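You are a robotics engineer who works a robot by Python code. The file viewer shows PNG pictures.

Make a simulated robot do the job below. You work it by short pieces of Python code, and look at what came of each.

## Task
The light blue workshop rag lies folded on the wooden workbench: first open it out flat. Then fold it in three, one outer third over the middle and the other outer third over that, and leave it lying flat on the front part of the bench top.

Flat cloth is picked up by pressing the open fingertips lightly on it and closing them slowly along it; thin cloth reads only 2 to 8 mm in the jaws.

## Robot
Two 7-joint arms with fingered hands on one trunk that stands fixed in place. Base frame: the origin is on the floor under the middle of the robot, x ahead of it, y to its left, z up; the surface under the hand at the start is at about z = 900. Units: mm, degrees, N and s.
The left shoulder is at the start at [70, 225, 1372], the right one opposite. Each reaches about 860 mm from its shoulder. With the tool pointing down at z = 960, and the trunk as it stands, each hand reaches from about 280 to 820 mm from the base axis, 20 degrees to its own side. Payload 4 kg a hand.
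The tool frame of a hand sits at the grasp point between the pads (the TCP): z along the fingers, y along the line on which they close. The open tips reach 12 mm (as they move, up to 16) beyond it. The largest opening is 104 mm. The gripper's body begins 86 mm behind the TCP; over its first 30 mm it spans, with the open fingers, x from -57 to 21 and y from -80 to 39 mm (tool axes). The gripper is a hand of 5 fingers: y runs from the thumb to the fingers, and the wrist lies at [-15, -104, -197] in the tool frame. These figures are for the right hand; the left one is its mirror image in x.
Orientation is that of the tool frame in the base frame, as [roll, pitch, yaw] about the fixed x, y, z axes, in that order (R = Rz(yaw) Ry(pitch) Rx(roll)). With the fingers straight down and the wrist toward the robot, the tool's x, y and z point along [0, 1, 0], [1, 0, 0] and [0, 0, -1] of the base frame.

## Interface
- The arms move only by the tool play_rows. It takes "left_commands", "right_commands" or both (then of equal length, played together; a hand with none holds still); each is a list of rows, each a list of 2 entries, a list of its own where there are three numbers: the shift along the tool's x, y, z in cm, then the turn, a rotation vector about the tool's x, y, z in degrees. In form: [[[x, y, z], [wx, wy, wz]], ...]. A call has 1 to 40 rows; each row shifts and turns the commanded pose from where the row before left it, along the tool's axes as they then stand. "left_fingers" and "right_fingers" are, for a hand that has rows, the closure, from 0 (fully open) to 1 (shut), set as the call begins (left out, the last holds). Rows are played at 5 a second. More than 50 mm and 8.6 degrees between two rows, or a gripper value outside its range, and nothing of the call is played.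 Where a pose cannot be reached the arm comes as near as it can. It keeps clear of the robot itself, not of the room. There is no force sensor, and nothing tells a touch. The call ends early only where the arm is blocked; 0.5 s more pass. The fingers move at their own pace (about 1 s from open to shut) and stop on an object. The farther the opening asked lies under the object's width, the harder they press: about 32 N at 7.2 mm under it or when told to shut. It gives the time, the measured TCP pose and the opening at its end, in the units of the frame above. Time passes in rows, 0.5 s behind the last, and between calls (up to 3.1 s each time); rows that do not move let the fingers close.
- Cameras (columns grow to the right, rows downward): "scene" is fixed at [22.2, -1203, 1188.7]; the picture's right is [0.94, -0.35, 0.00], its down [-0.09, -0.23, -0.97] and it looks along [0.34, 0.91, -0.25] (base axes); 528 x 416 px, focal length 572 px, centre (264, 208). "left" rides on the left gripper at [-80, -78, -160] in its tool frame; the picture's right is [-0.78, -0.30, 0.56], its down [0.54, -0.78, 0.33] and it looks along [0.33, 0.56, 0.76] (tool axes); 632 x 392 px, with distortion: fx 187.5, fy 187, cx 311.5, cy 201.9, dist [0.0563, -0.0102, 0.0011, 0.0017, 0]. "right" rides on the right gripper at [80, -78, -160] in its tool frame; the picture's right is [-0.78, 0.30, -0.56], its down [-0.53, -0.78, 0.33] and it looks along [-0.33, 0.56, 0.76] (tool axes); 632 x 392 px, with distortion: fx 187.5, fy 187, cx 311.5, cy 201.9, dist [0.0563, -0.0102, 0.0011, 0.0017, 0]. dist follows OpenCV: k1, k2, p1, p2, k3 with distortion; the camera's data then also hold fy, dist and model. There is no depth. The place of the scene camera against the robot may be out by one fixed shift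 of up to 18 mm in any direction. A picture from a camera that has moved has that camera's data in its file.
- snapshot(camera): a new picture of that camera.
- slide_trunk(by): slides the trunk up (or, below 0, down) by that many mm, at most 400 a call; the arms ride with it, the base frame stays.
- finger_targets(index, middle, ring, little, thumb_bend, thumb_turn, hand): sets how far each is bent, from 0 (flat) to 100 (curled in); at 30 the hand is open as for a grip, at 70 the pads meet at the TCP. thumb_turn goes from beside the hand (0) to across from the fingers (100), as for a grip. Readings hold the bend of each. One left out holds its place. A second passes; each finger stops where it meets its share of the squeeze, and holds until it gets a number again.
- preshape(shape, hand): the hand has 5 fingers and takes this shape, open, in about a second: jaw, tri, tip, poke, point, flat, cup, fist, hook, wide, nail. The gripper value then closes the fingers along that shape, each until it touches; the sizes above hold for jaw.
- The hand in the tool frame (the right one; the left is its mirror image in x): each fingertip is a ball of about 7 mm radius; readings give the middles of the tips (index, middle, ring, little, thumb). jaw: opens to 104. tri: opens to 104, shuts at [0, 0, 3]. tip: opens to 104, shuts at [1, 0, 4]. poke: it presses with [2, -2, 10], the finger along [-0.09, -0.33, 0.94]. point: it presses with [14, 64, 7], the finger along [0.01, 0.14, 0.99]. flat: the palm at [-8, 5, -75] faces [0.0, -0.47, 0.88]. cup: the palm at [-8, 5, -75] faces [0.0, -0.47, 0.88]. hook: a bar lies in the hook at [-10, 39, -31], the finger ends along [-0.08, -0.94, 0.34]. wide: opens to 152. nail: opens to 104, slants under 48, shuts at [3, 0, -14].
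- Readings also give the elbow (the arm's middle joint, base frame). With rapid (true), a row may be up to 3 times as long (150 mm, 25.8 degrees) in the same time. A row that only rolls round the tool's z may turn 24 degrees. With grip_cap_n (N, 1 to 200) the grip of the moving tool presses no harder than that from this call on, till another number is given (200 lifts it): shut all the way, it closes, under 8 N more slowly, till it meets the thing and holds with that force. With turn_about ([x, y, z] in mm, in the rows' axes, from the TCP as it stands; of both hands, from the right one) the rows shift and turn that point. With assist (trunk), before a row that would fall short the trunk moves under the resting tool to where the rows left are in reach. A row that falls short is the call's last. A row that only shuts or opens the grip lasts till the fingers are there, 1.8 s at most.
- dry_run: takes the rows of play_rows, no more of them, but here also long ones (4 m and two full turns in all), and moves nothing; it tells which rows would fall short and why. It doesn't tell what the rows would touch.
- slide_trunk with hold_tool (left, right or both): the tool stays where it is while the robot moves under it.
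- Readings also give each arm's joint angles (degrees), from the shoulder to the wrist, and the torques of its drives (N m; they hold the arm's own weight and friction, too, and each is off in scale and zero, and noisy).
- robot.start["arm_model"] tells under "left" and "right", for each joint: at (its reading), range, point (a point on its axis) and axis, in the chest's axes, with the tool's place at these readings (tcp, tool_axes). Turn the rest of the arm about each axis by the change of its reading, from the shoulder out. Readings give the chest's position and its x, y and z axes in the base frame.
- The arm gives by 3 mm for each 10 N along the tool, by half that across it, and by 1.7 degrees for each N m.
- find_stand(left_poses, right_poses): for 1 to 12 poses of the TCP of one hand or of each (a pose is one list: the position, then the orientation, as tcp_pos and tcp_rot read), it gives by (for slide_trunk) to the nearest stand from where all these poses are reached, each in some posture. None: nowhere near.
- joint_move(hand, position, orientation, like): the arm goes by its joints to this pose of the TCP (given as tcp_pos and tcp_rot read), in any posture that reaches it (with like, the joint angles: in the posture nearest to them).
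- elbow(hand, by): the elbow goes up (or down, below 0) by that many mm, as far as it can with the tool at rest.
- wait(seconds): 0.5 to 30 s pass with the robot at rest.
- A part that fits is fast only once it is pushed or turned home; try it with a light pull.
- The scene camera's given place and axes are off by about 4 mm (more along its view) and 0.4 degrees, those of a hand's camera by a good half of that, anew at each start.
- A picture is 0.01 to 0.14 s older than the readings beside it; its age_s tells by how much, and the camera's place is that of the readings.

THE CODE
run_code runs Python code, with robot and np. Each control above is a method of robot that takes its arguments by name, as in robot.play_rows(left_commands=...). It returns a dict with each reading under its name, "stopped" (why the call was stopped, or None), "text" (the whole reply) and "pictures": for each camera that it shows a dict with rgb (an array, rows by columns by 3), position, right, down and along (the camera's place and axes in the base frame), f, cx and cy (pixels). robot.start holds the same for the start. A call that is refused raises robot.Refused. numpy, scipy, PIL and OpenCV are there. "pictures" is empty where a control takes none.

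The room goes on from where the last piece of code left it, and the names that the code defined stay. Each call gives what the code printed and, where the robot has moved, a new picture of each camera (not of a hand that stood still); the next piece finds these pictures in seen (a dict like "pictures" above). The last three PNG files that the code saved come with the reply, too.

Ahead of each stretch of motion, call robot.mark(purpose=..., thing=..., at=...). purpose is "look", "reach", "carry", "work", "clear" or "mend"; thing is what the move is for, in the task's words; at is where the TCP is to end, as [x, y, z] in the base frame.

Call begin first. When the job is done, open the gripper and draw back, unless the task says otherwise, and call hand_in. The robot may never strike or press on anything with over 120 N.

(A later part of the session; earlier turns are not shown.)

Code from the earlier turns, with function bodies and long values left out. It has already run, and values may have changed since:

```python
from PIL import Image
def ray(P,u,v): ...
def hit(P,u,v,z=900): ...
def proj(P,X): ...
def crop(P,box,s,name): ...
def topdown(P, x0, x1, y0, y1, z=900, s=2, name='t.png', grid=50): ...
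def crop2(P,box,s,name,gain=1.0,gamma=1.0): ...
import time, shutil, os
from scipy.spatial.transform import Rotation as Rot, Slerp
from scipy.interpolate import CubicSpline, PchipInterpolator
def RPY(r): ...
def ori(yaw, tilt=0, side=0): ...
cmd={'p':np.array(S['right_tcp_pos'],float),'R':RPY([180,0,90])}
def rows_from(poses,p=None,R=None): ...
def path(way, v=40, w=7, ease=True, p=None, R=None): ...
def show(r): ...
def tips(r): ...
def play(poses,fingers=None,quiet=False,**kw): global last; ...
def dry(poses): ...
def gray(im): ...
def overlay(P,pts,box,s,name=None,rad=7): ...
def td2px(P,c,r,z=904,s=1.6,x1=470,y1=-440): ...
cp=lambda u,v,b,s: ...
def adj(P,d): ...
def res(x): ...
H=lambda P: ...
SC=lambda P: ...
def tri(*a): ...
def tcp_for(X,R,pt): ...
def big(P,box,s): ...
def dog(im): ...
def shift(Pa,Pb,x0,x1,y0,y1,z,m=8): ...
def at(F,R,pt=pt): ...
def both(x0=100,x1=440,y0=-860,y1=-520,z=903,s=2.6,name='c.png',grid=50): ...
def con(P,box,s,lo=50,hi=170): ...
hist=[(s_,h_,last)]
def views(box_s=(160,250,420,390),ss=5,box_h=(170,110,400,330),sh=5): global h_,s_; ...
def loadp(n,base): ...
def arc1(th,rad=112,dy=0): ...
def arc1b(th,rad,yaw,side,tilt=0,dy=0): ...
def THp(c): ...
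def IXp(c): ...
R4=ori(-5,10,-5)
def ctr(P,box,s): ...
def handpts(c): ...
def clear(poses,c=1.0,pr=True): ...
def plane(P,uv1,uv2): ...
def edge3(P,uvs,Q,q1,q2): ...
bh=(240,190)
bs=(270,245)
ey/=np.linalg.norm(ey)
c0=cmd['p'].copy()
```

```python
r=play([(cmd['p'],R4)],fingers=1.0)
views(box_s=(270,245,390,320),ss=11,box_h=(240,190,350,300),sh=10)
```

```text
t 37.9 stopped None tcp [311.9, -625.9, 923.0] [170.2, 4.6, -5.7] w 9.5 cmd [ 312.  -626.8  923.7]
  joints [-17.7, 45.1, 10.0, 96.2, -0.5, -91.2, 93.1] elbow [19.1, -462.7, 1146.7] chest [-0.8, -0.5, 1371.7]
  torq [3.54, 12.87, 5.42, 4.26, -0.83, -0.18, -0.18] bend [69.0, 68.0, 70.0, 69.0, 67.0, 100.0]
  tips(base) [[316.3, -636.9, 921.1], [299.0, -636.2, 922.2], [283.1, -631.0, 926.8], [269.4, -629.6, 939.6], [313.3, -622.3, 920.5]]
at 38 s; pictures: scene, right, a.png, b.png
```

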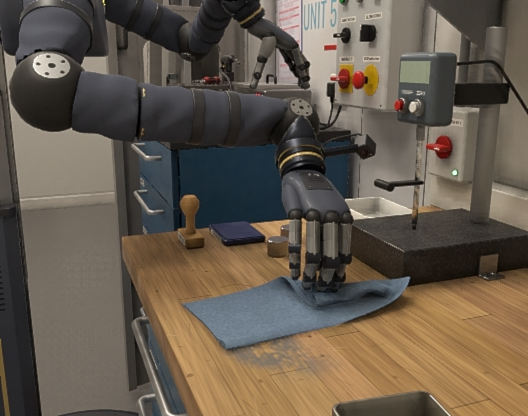

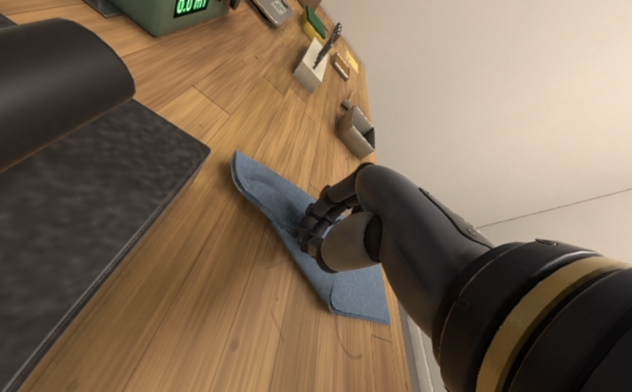

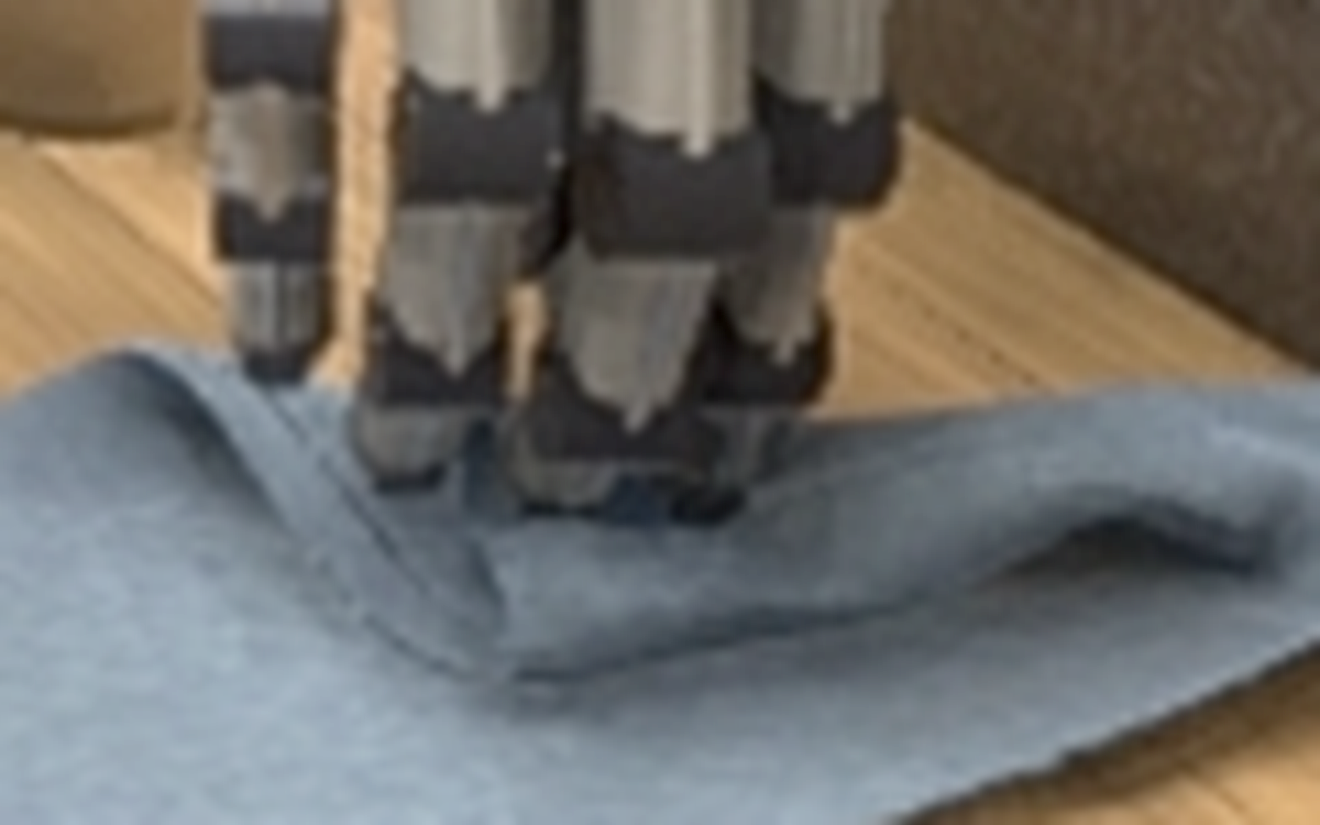

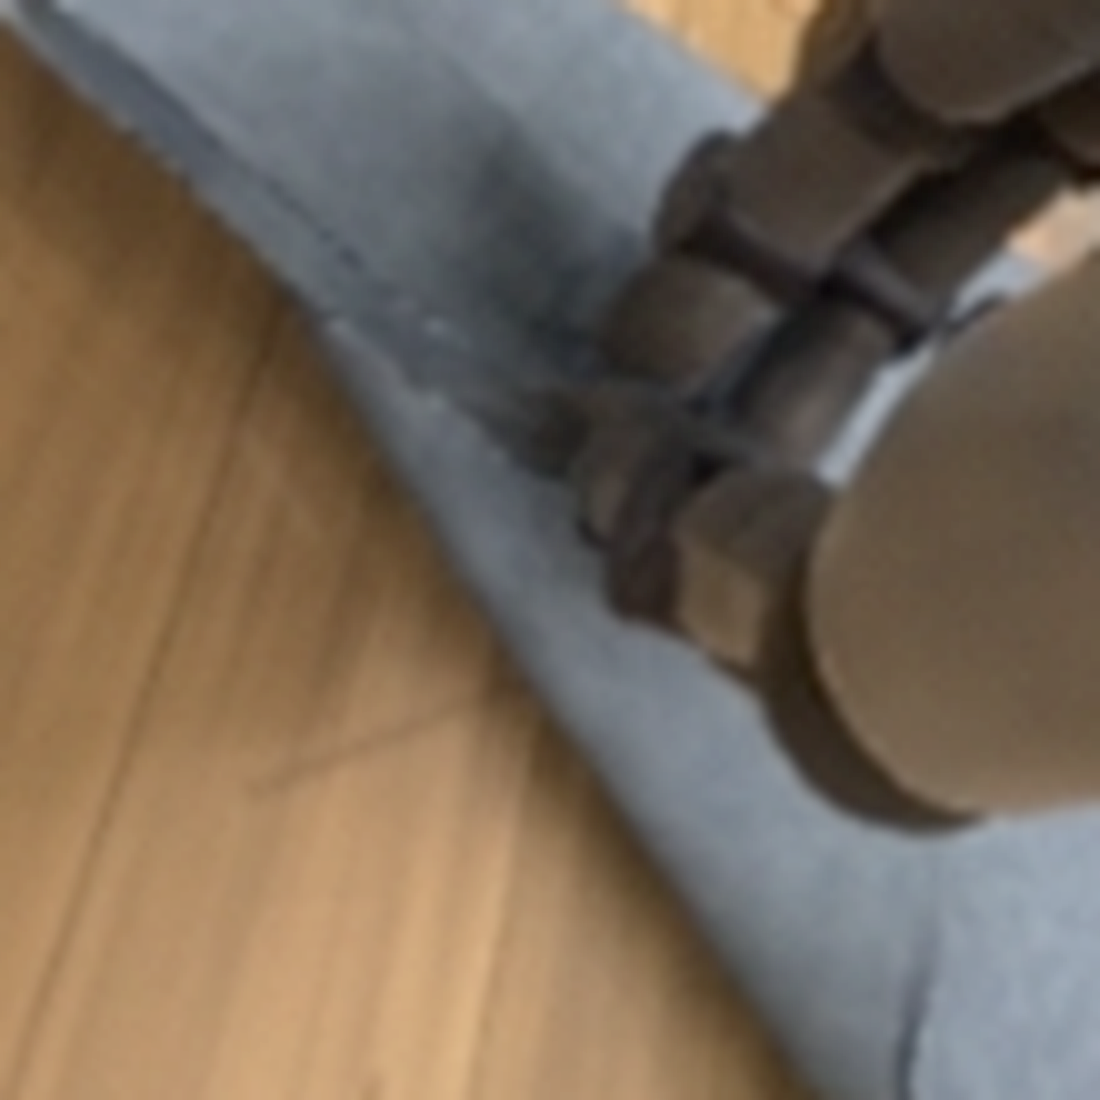

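```python
robot.mark(purpose="work",thing="upper corner of the rag, opening the second fold",at=[415,-785,918])
c0=cmd['p'].copy()
ps=[(c0+[0,0,2],ori(-4,10,-5)),(c0+[1,1,6],ori(-2,9,-4)),(c0+[3,3,12],ori(2,8,-3)),(c0+[6,7,19],ori(7,7,-2)),(c0+[10,12,27],ori(12,6,-1)),(c0+[14,17,33],ori(17,5,0))]
assert clear(ps)>12
r=play(ps)
views(box_s=(230,200,430,350),ss=6,box_h=(190,150,390,370),sh=5)
```

```text
{'gauge': (29, (84, -86, -172)), 'lever': (26, (84, -86, -172))}
t 39.6 stopped None tcp [326.0, -607.9, 956.5] [175.0, -0.2, 16.7] w 7.1 cmd [ 326.  -609.8  956.7]
  joints [-34.0, 49.6, 21.9, 107.7, 11.3, -74.2, 81.6] elbow [-29.2, -480.1, 1189.2] chest [-1.1, -0.5, 1371.8]
  torq [2.02, 11.39, 6.09, 3.95, -0.82, 0.01, -0.15] bend [69.0, 69.0, 70.0, 70.0, 73.0, 100.0]
  tips(base) [[334.8, -615.2, 954.4], [318.5, -619.2, 953.7], [301.7, -621.2, 956.7], [287.3, -626.0, 968.8], [325.2, -603.9, 955.4]]
at 40 s; pictures: scene, right, a.png, b.png
```

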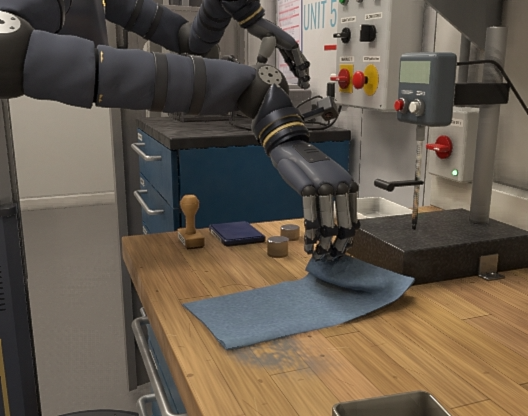

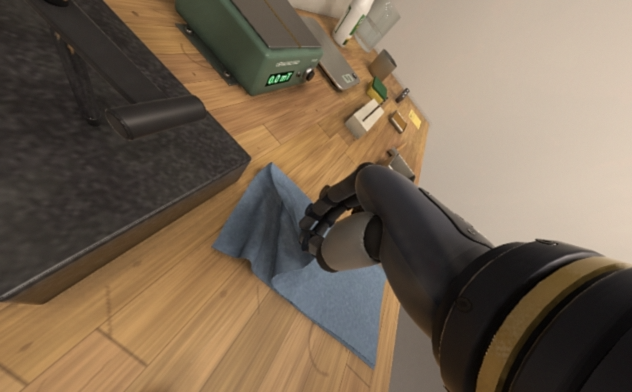

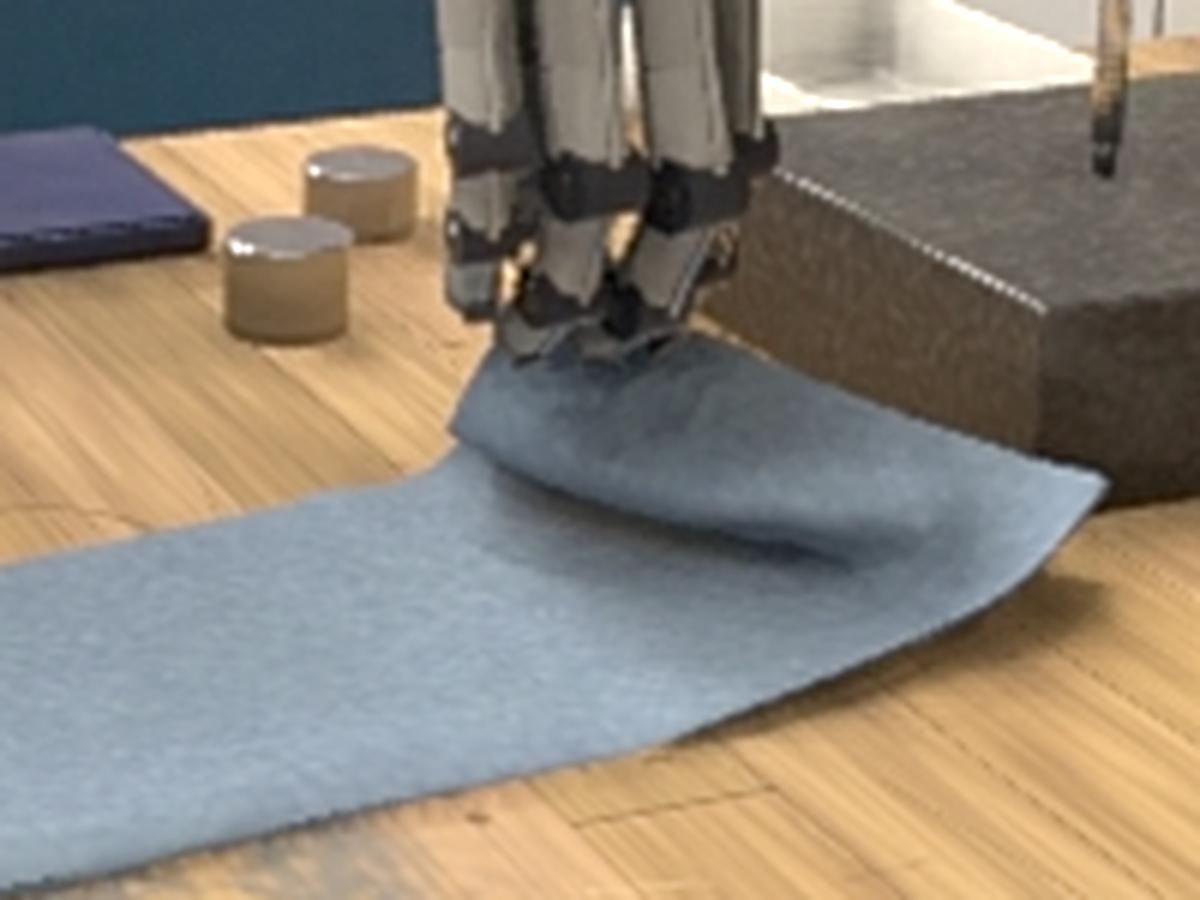

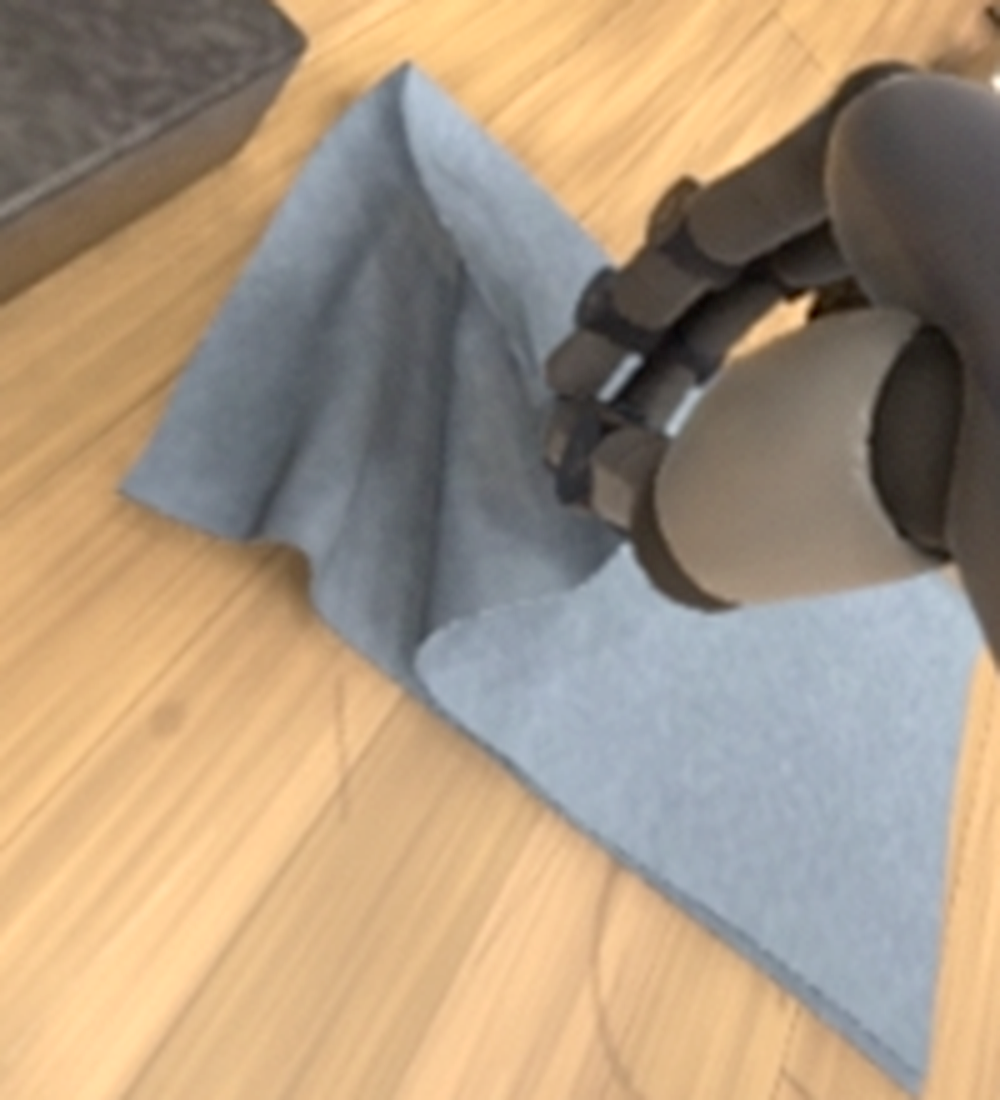

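```python
import importlib.util, sys, scipy
print([ (c,shutil.which(c)) for c in ('gcc','g++','cc','clang')], [(m,importlib.util.find_spec(m) is not None) for m in ('numba','matplotlib')], sys.version, scipy.__version__)
both(x0=110,x1=450,y0=-760,y1=-500,z=903,s=3.2,grid=20)
bs=(230,200);bh=(190,150)
print('M',tri((h_,cp(408,62,bh,5)),(s_,cp(1110,480,bs,6))),'A',hit(h_,*cp(120,490,bh,5),903))
```

```text
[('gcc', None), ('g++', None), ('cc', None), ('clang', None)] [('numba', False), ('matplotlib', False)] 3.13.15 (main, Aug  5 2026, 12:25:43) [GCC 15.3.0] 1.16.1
M (array([ 413.2, -663.3,  927.2]), [0.3, 0.3]) A [ 381.33981624 -553.63857673  903.        ]
at 40 s; pictures: c.png
```

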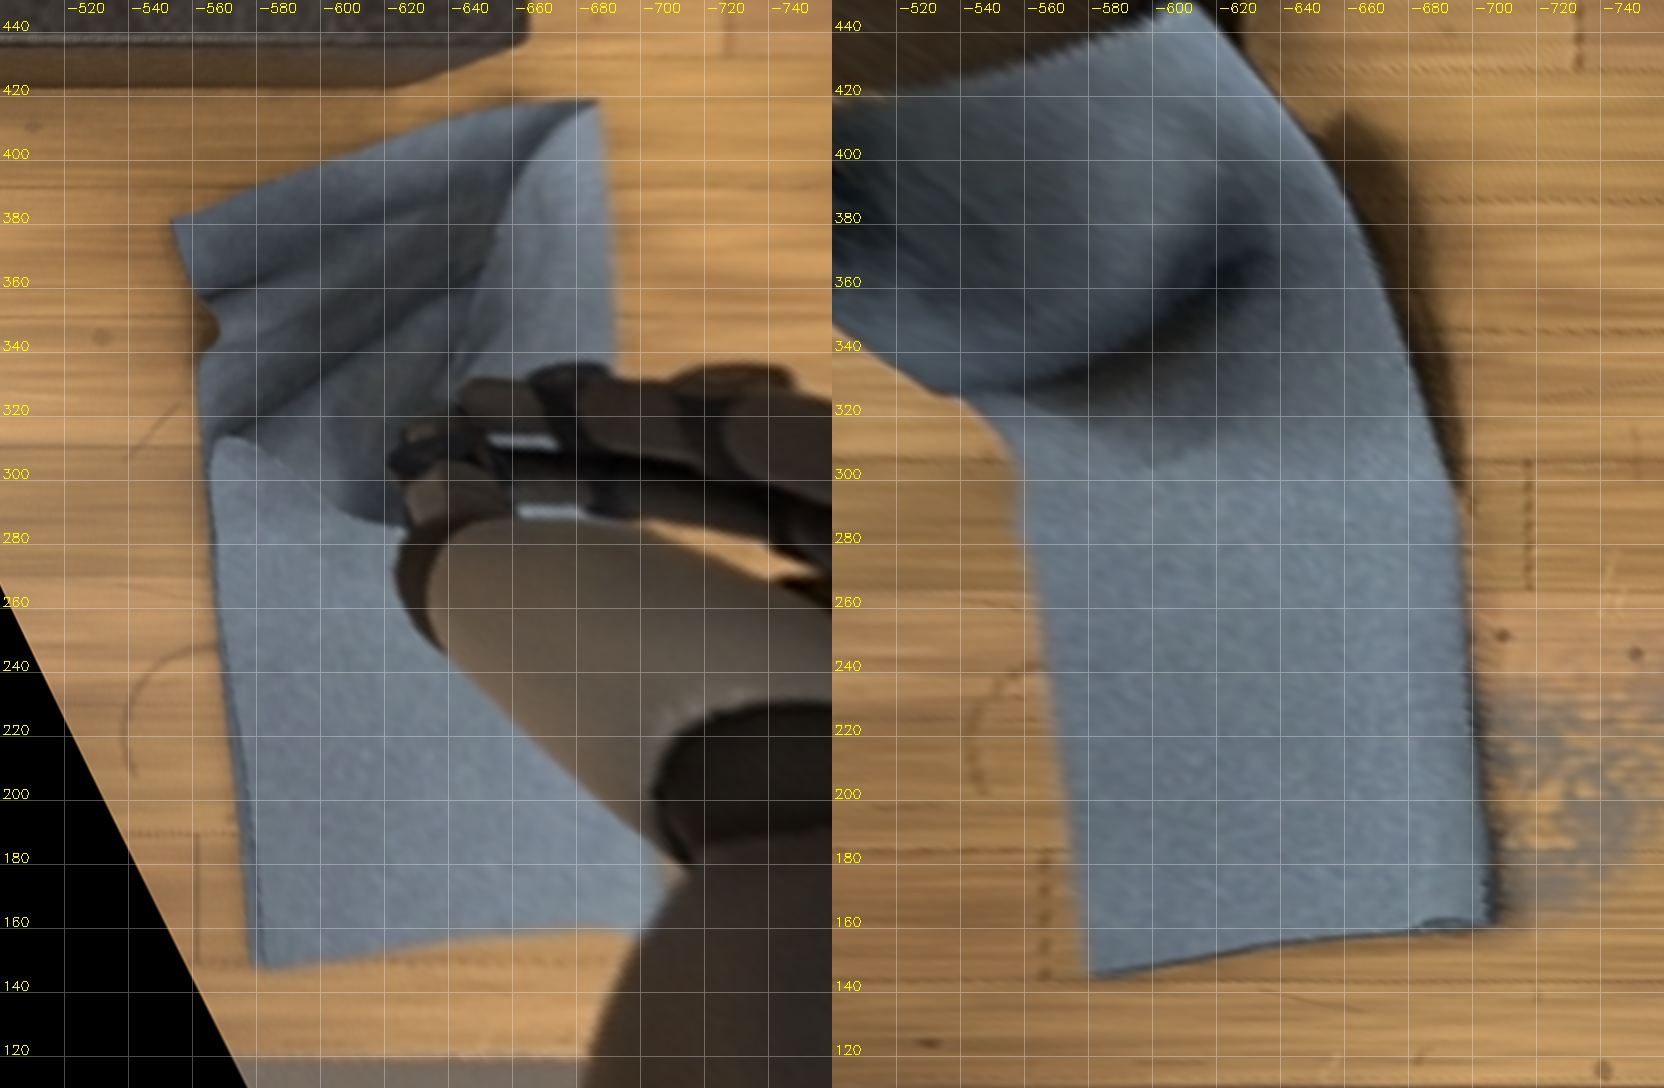

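```python
src='''
import numpy as np, scipy.sparse as sp
from scipy.spatial import cKDTree
from PIL import Image, ImageDraw
class Cloth:
    # units mm, s; node mass 1 (interior)
    def __init__(s,nx=21,ny=21,h=13.,c=20.,mub=0.5,muc=0.6,th=2.2,damp=4.):
        s.nx,s.ny,s.h,s.mub,s.muc,s.th,s.damp=nx,ny,h,mub,muc,th,damp
        I,J=np.meshgrid(np.arange(nx),np.arange(ny),indexing='ij'); s.uv=np.stack([I.ravel()*h,J.ravel()*h],1); n=s.n=nx*ny
        T=[]
        for i in range(nx-1):
            for j in range(ny-1):
                a,b,cc,d=i*ny+j,(i+1)*ny+j,(i+1)*ny+j+1,i*ny+j+1
                T+= [(a,b,cc),(a,cc,d)] if (i+j)%2==0 else [(a,b,d),(b,cc,d)]
        s.T=T=np.array(T); ed={}
        for t in T:
            for k in range(3): ed.setdefault(tuple(sorted((t[k],t[(k+1)%3]))),[]).append(t[(k+2)%3])
        E=np.array(list(ed)); s.L=np.linalg.norm(s.uv[E[:,0]]-s.uv[E[:,1]],axis=1)
        s.D=sp.csr_matrix((np.r_[np.ones(len(E)),-np.ones(len(E))],(np.r_[np.arange(len(E)),np.arange(len(E))],np.r_[E[:,0],E[:,1]])),shape=(len(E),n)); s.DT=s.D.T.tocsr()
        m=np.ones((nx,ny)); m[[0,-1]]*=.5; m[:,[0,-1]]*=.5; s.w=m.ravel()[:,None]; s.m=np.maximum(s.w,0.5)
        g=9810.; B=g/h**2*c**3
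        cot=lambda a,b:(a@b)/abs(a[0]*b[1]-a[1]*b[0])
        K=np.zeros((n,n))
        for (a,b),o in ed.items():
            if len(o)<2: continue
            x0,x1,x2,x3=s.uv[[a,b,o[0],o[1]]]; e0,e1,e2,e3,e4=x1-x0,x2-x0,x3-x0,x2-x1,x3-x1
            c1,c2,c3,c4=cot(e0,e1),cot(e0,e2),cot(-e0,e3),cot(-e0,e4)
            k=np.array([c3+c4,c1+c2,-c1-c3,-c2-c4]); ix=[a,b,o[0],o[1]]
            K[np.ix_(ix,ix)]+=B*np.outer(k,k)/(h*h)
        s.K=sp.csr_matrix(K); s.k=1.2e6; s.dt=4e-4; s.x=np.c_[s.uv,np.full(n,th/2)]; s.v=np.zeros((n,3)); s.pin=None
    def idx(s,i,j): return i*s.ny+j
    def pairs(s):
        x=s.x;T=s.T; cen=x[T].mean(1); M=cKDTree(x).sparse_distance_matrix(cKDTree(cen),s.h*0.8+3,output_type='ndarray'); p,t=M['i'],M['j']
        ok=np.abs(s.uv[p]-s.uv[T[t]].mean(1)).max(1)>s.h*1.1; p,t=p[ok],t[ok]
        a,b,c=x[T[t,0]],x[T[t,1]],x[T[t,2]]; e1,e2,r=b-a,c-a,x[p]-a
        d11,d12,d22,r1,r2=[(u*v).sum(1) for u,v in((e1,e1),(e1,e2),(e2,e2),(r,e1),(r,e2))]; den=d11*d22-d12*d12+1e-9
        u=(d22*r1-d12*r2)/den; v=(d11*r2-d12*r1)/den; W=np.stack([1-u-v,u,v],1); N=np.cross(e1,e2); N/=np.linalg.norm(N,axis=1,keepdims=True)+1e-9
        d=(r*N).sum(1); ok=(W.min(1)>-0.12)&(np.abs(d)<s.th+3); p,t,W,N,d=p[ok],t[ok],W[ok],N[ok],d[ok]
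        W=np.clip(W,0,1);W/=W.sum(1,keepdims=True); k=len(p)
        if k==0: s.C=None; return
        s.N=N*np.sign(d)[:,None]; s.C=sp.csr_matrix((np.c_[np.ones(k),-W].ravel(),np.c_[p,T[t]].ravel(),np.arange(k+1)*4),shape=(k,s.n)); s.CT=s.C.T.tocsr()
    def run(s,T,fn=None,damp=None):
        dt=s.dt; damp=s.damp if damp is None else damp
        for it in range(int(T/dt)):
            if it%6==0:
                s.pairs()
                if fn is not None: tg=fn((it+6)*dt); pv=(tg-s.x[s.pin])/(6*dt)
            x,v=s.x,s.v; e=s.D@x; l=np.sqrt((e*e).sum(1)); u=e/l[:,None]
            f=-(s.DT@(u*(s.k*(l-s.L)+60*((s.D@v)*u).sum(1))[:,None]))-s.K@(x+0.004e0*v*0.02)-damp*s.w*v
            f[:,2]-=9810*s.w[:,0]
            if s.C is not None:
                r=s.C@x; rv=s.C@v; d=(r*s.N).sum(1); vn=(rv*s.N).sum(1)
                fnn=np.where(d<s.th,np.maximum(1.2e5*(s.th-d)-80*vn,0),0); vt=rv-vn[:,None]*s.N; sp_=np.sqrt((vt*vt).sum(1))+1e-9
                f+=s.CT@(s.N*fnn[:,None]-vt*np.minimum(s.muc*fnn/sp_,250)[:,None])
            v+=dt*f/s.m
            pen=(s.th/2-x[:,2])/dt-v[:,2]; a=pen>0
            if a.any():
                j=pen[a]; v[a,2]+=j; vt=v[a,:2]; spd=np.sqrt((vt*vt).sum(1))+1e-12; v[a,:2]=vt*np.maximum(0,1-s.mub*j/spd)[:,None]
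            if fn is not None: v[s.pin]=pv
            x+=dt*v
    def draw(s,box=(-40,300,-40,300),sc=1.2,view='top',label=''):
        x=s.x
        if view=='top': P=np.c_[(x[:,0]-box[0])*sc,(box[3]-x[:,1])*sc]; dep=x[:,2]
        else: P=np.c_[(x[:,0]-box[0])*sc,(box[3]-(x[:,1]*0.5+x[:,2]*0.87+60))*sc]; dep=x[:,2]*0.5-x[:,1]*0.87
        im=Image.new('RGB',(int((box[1]-box[0])*sc),int((box[3]-box[2])*sc)),(235,225,205)); d=ImageDraw.Draw(im)
        N=np.cross(x[s.T[:,1]]-x[s.T[:,0]],x[s.T[:,2]]-x[s.T[:,0]]); N/=np.linalg.norm(N,axis=1,keepdims=True)
        vd=np.array([0,0,1.]) if view=='top' else np.array([0,-.87,.5])
        for t in np.argsort(dep[s.T].mean(1)):
            sh=0.45+0.55*abs(N[t]@np.array([.3,-.3,.9])); col=np.array([110,160,230]) if N[t]@vd>0 else np.array([240,140,110])
            d.polygon([tuple(q) for q in P[s.T[t]]],fill=tuple((col*sh).astype(int)),outline=tuple((col*sh*0.88).astype(int)))
        d.text((3,3),label,fill=(0,0,0)); return np.array(im)
'''
open('mycloth.py','w').write(src)
import importlib; sys.path.insert(0,os.getcwd())
import mycloth; importlib.reload(mycloth); from mycloth import Cloth
import copy
def hold(cl,i,j,di,dj): cl.pin=[cl.idx(i,j)]
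def poly(pts,times):
    f=PchipInterpolator(np.array(times,float),np.array(pts,float)); return lambda t:f(min(t,times[-1]))[None]
t0=time.time(); ims=[]
for c in (14,20):
    cl=Cloth(21,11,c=c)
    k=cl.uv[:,0]>130; cl.x[k,0]=260-cl.uv[k,0]; cl.x[k,2]+=2.4; cl.x[cl.uv[:,0]==130,2]+=1.2
    cl.run(0.3,damp=20); cl.pin=[cl.idx(19,1)]
    arc=lambda th:[130-113*np.cos(np.radians(th)),12,3+113*np.sin(np.radians(th))]
    cl.run(1.3,poly([cl.x[cl.pin[0]]]+[arc(a) for a in (20,40,60,76)],[0,.3,.55,.8,1.1])); row=[cl.draw(box=(-20,280,-40,240),view='o',label=f'c{c}'),cl.draw(box=(-20,280,-40,240))]; print(cl.x[-1].round())
    cl.run(1.3,poly([arc(a) for a in (76,95,115,135,148)],[0,.3,.55,.8,1.1])); row+=[cl.draw(box=(-20,280,-40,240),view='o'),cl.draw(box=(-20,280,-40,240))]; print(cl.x[-1].round(),time.time()-t0)
    ims.append(np.hstack(row))
Image.fromarray(np.vstack(ims)).save('a.png')
```

```text
[ 11. -27.  53.]
[191. -65.   1.] 5.86266303062439
[ 9. 74. 74.]
[276.  88.   2.] 10.437525749206543
at 40 s; pictures: a.png
```

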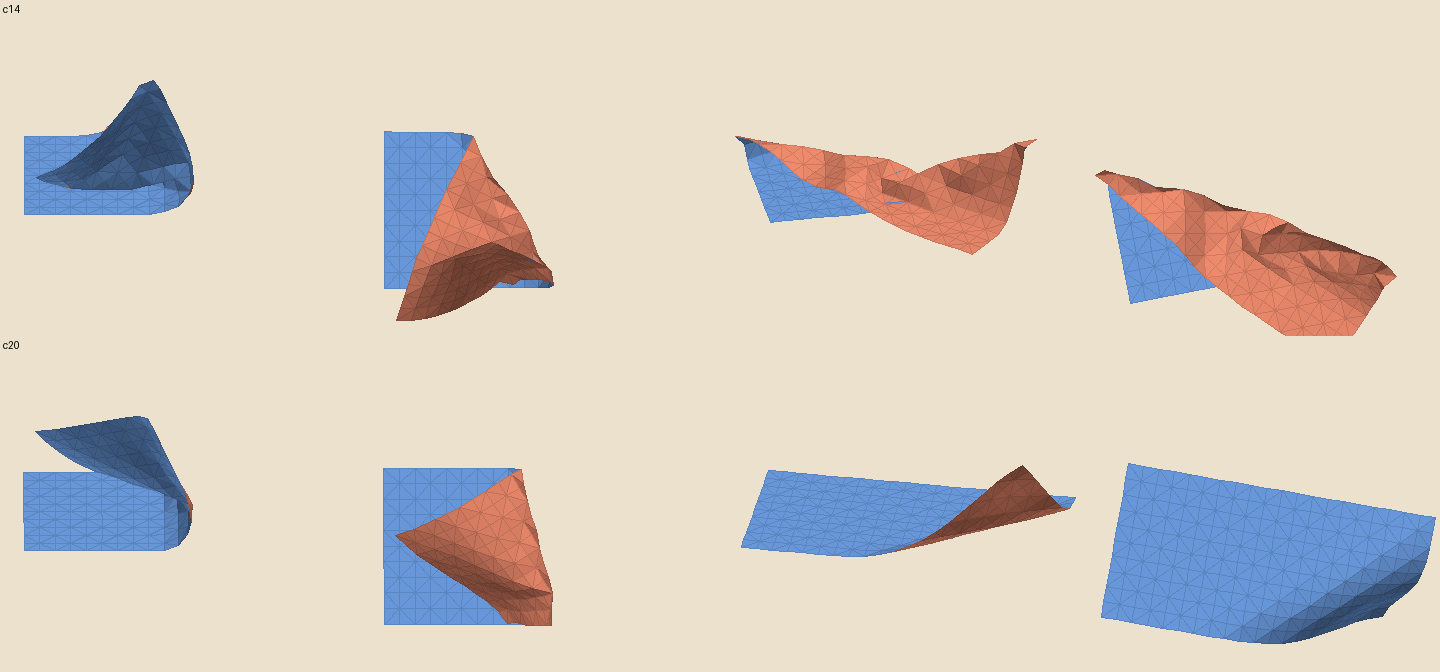

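```python
src=src.replace("s.k=1.2e6; s.dt=4e-4","s.k=5e5; s.dt=3e-4").replace("+60*((s.D@v)","+120*((s.D@v)").replace("0.004e0*v*0.02","0.004*v").replace("1.2e5*(s.th-d)-80*vn","6e4*(s.th-d)-60*vn").replace(",250)",",150)")
open('mycloth.py','w').write(src); importlib.reload(mycloth); from mycloth import Cloth
t0=time.time(); ims=[]
for c in (10,13,16,19):
    cl=Cloth(21,11,c=c)
    k=cl.uv[:,0]>130; cl.x[k,0]=260-cl.uv[k,0]; cl.x[k,2]+=2.4; cl.x[cl.uv[:,0]==130,2]+=1.2
    cl.run(0.3,damp=20); cl.pin=[cl.idx(19,1)]
    cl.run(1.8,poly([cl.x[cl.pin[0]]]+[arc(a) for a in (20,40,60,76)],[0,.4,.75,1.1,1.5])); row=[cl.draw(box=(-20,280,-40,200),view='o',label=f'c{c}'),cl.draw(box=(-20,280,-40,200))]; print(cl.x[-1].round())
    cl.run(1.8,poly([arc(a) for a in (76,95,115,135,148)],[0,.4,.75,1.1,1.5])); row+=[cl.draw(box=(-20,280,-40,200),view='o'),cl.draw(box=(-20,280,-40,200))]; print(cl.x[-1].round(),time.time()-t0)
    ims.append(np.hstack(row))
Image.fromarray(np.vstack(ims)).save('a.png')
print('seen at 76:',tri((hist[5][1],cp(168,855,(170,90),4)),(hist[5][0],cp(268,608,(160,170),5))))
```

```text
Traceback (most recent call last):
  File "code43", line 3, in <module>
    open('mycloth.py','w').write(src); importlib.reload(mycloth); from mycloth import Cloth
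                                       ~~~~~~~~~~~~~~~~^^^^^^^^^
ImportError: module mycloth not in sys.modules
at 40 s; pictures: none, as the robot has not moved
```

```python
exec(src,globals())
t0=time.time(); ims=[]
for c in (10,13,16,19):
    cl=Cloth(21,11,c=c)
    k=cl.uv[:,0]>130; cl.x[k,0]=260-cl.uv[k,0]; cl.x[k,2]+=2.4; cl.x[cl.uv[:,0]==130,2]+=1.2
    cl.run(0.3,damp=20); cl.pin=[cl.idx(19,1)]
    cl.run(1.8,poly([cl.x[cl.pin[0]]]+[arc(a) for a in (20,40,60,76)],[0,.4,.75,1.1,1.5])); row=[cl.draw(box=(-20,280,-40,200),view='o',label=f'c{c}'),cl.draw(box=(-20,280,-40,200))]; print(cl.x[-1].round())
    cl.run(1.8,poly([arc(a) for a in (76,95,115,135,148)],[0,.4,.75,1.1,1.5])); row+=[cl.draw(box=(-20,280,-40,200),view='o'),cl.draw(box=(-20,280,-40,200))]; print(cl.x[-1].round(),time.time()-t0)
    ims.append(np.hstack(row))
Image.fromarray(np.vstack(ims)).save('a.png')
print('seen at 76:',tri((hist[5][1],cp(168,855,(170,90),4)),(hist[5][0],cp(268,608,(160,170),5))))
```

```text
[ 98. -23.   2.]
[170. -45.   1.] 13.52183485031128
[ 39. -30.  24.]
[150. -40.   1.] 28.090296268463135
[ 21. -19.  32.]
[153. -48.   1.] 39.224992990493774
[ 0. 43. 62.]
[270. 104.   4.] 49.93620681762695
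seen at 76: (array([ 163.8, -655.3,  945.3]), [0.6, 0.6])
at 40 s; pictures: a.png
```

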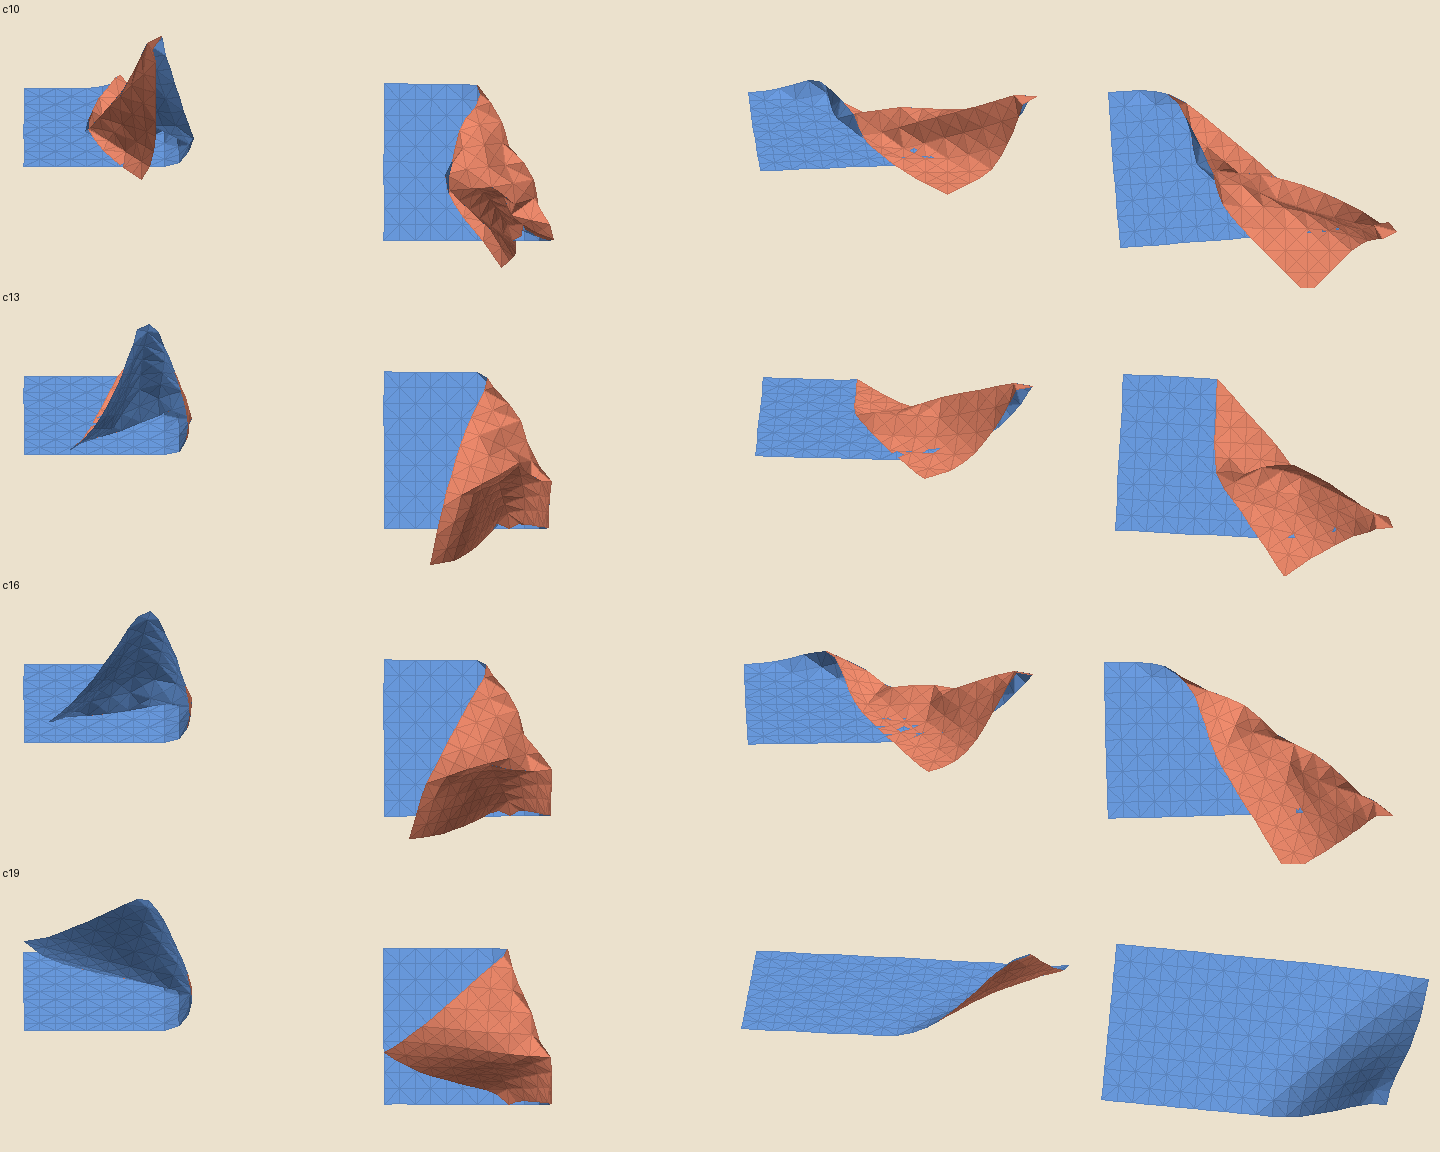

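```python
src=src.replace("s.k=5e5; s.dt=3e-4","s.k=5e5*np.where(s.L>h*1.2,0.25,1); s.dt=3.3e-4")
exec(src,globals())
def gripfn(cl,ci,cj,pts,yaws,times,blend=0.4):
    # corner (ci,cj) held; flange upright, its horizontal direction turned by yaws (deg, relative to the start)
    di=1 if ci==0 else -1; dj=1 if cj==0 else -1
    cl.pin=[cl.idx(ci,cj),cl.idx(ci+di,cj),cl.idx(ci,cj+dj),cl.idx(ci+di,cj+dj)]
    X0=cl.x[cl.pin].copy(); loc=X0-X0[3]; up=loc[0]/np.linalg.norm(loc[0]); t_=loc[1]-loc[2]; t_-=up*(t_@up); t_/=np.linalg.norm(t_)
    th=t_*[1,1,0]; th/=np.linalg.norm(th); Ra,_=Rot.align_vectors([[0,0,1],th],[up,t_]); rv=Ra.as_rotvec()
    f=PchipInterpolator(np.array(times,float),np.array([X0[3]]+list(pts),float)); fy=PchipInterpolator(np.array(times,float),np.array([0]+list(yaws),float))
    def fn(t):
        t=min(t,times[-1]); R=Rot.from_euler('z',float(fy(t)),degrees=True)*Rot.from_rotvec(rv*min(1,t/blend))
        return f(t)+R.apply(loc)
    return fn
def cont(fn,t0): return lambda t:fn(t+t0)
def strip(c=16,mub=0.45,muc=0.6):
    cl=Cloth(21,21,c=c,mub=mub,muc=muc)
    k=cl.uv[:,1]<130; cl.x[k,1]=260-cl.uv[k,1]; cl.x[k,2]+=2.4; cl.x[cl.uv[:,1]==130,2]+=1.2
    cl.run(0.2,damp=20); return cl
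def two(cl,l=''): return np.vstack([cl.draw(box=(-30,300,-30,290),sc=1.0,label=l),cl.draw(box=(-30,300,30,290),sc=1.0,view='o')])
t0=time.time(); base=strip(); out=[]
plans={'arc':([(235,235,30),(240,205,88),(243,130,117),(246,55,88),(248,16,10)],[0,.5,1.0,1.6,2.2,2.8]),
       'low':([(230,230,25),(215,180,45),(215,120,50),(230,60,40),(248,16,10)],[0,.5,1.0,1.6,2.2,2.8])}
for n,(pts,ts) in plans.items():
    cl=copy.deepcopy(base); fn=gripfn(cl,20,0,pts,[0,20,45,70,90],ts)
    cl.run(1.6,fn); out.append(two(cl,n+' mid')); cl.run(1.4,cont(fn,1.6)); cl.run(0.4); out.append(two(cl,n+' end')); print(n,'C',cl.x[0].round(),'D',cl.x[20].round(),time.time()-t0)
Image.fromarray(np.hstack(out)).save('a.png')
```

```text
arc C [149. 228.   3.] D [  0. 260.   1.] 19.372504472732544
low C [ 3. -1.  1.] D [ -0. 259.   1.] 36.047828674316406
at 40 s; pictures: a.png
```

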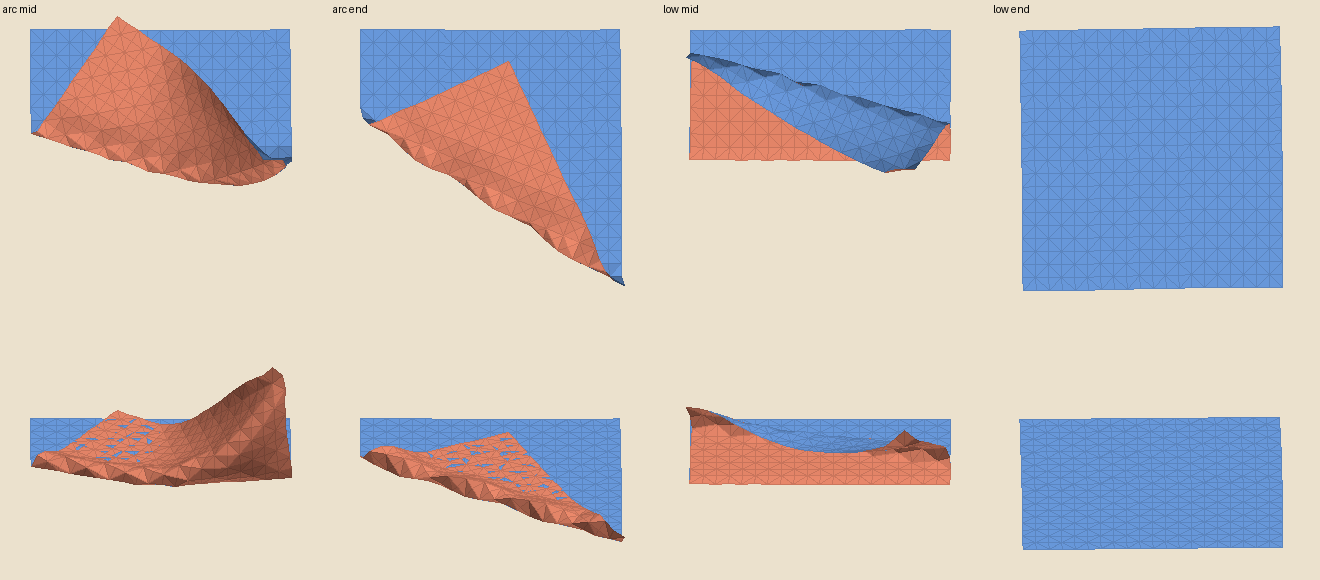

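```python
import multiprocessing as mp, pickle
def pmap(f,args):
    ctx=mp.get_context('fork'); q=ctx.Queue()
    def w(k):
        for i in range(k,len(args),2):
            try: q.put((i,f(args[i])))
            except Exception as e: q.put((i,repr(e)))
    ps_=[ctx.Process(target=w,args=(k,)) for k in (0,1)]
    [p.start() for p in ps_]; o=dict(q.get() for _ in args); [p.join() for p in ps_]
    return [o[i] for i in range(len(args))]
pre=[(225,235,25),(150,200,28),(175,205,50)]; pret=[0,.4,1.0,1.4]
def job(a):
    (c,mub,muc),name,pts,ts=a
    cl=strip(c,mub,muc); T=pret+[1.4+t for t in ts]
    fn=gripfn(cl,20,0,pre+pts,[0,-10,-10]+list(np.linspace(0,90,len(pts))),T)
    tm=1.4+ts[len(ts)//2]; cl.run(tm,fn); a1=cl.draw(box=(-30,300,-30,290),sc=0.75,label=f'{name} c{c} {mub} {muc}')
    cl.run(T[-1]-tm+0.1,cont(fn,tm)); cl.run(0.3); return np.vstack([a1,cl.draw(box=(-30,300,-30,290),sc=0.75)])
P={'A':([(185,165,35),(190,115,30),(200,70,28),(225,35,22),(248,16,10)],[.5,1,1.5,2,2.5]),
   'B':([(150,175,30),(140,120,25),(160,65,25),(205,28,22),(248,16,10)],[.5,1,1.5,2,2.5]),
   'C':([(215,180,40),(225,120,40),(232,70,35),(240,35,25),(248,16,10)],[.5,1,1.5,2,2.5])}
t0=time.time()
o=pmap(job,[(m,n,*P[n]) for m in ((12,0.45,0.6),(15,0.45,0.9)) for n in P]); print(time.time()-t0,[x for x in o if isinstance(x,str)])
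Image.fromarray(np.hstack(o)).save('a.png')
```

```text
74.14445471763611 []
at 40 s; pictures: a.png
```

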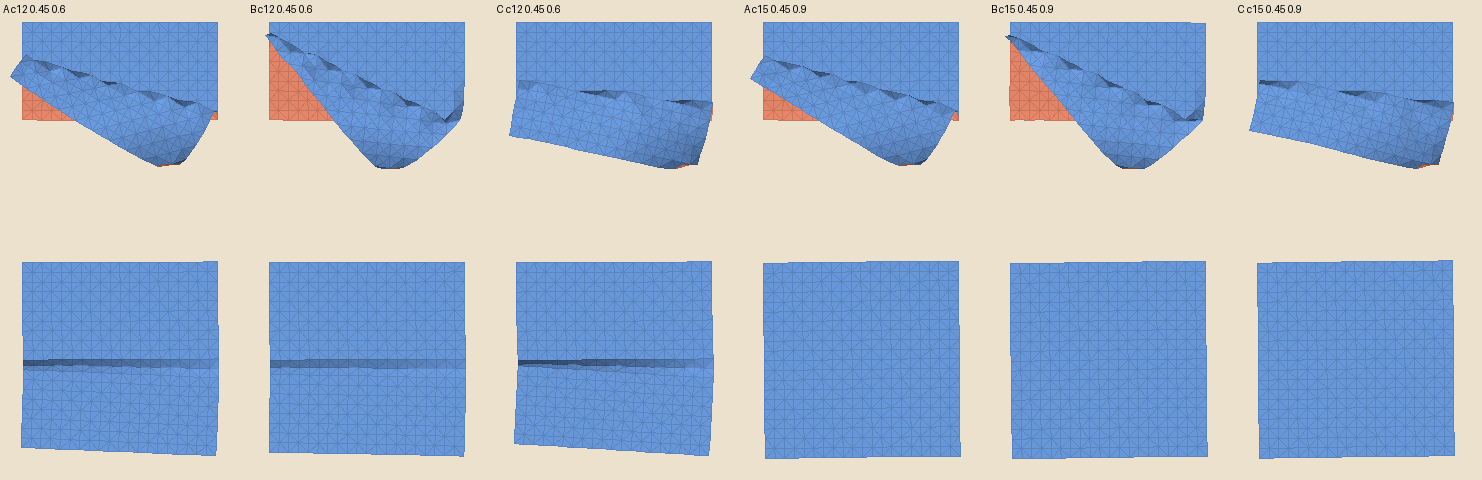

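```python
ps=path([((334,-634,948),ori(19,3,-2)),((342,-660,941),ori(23,1,-4)),((351,-700,938),ori(32,0,-5))],v=15,w=5)
assert clear(ps)>15
r=play(ps)
views(box_s=(160,220,440,390),ss=5,box_h=(150,130,450,392),sh=4)
```

```text
{'gauge': (45, (84, -86, -172))}
t 43.7 stopped None tcp [351.4, -698.6, 939.3] [-179.7, 4.9, 32.2] w 6.1 cmd [ 351. -700.  938.]
  joints [-27.7, 61.1, 17.2, 83.4, 30.8, -54.2, 57.1] elbow [13.8, -516.4, 1226.6] chest [-0.9, -0.6, 1371.0]
  torq [2.72, 14.9, 7.14, 2.81, -0.56, 0.23, -0.15] bend [70.0, 70.0, 71.0, 71.0, 73.0, 100.0]
  tips(base) [[361.4, -703.2, 935.8], [345.6, -712.1, 937.5], [330.9, -717.8, 941.9], [321.1, -726.1, 955.0], [349.9, -695.6, 938.1]]
at 44 s; pictures: scene, right, a.png, b.png
```

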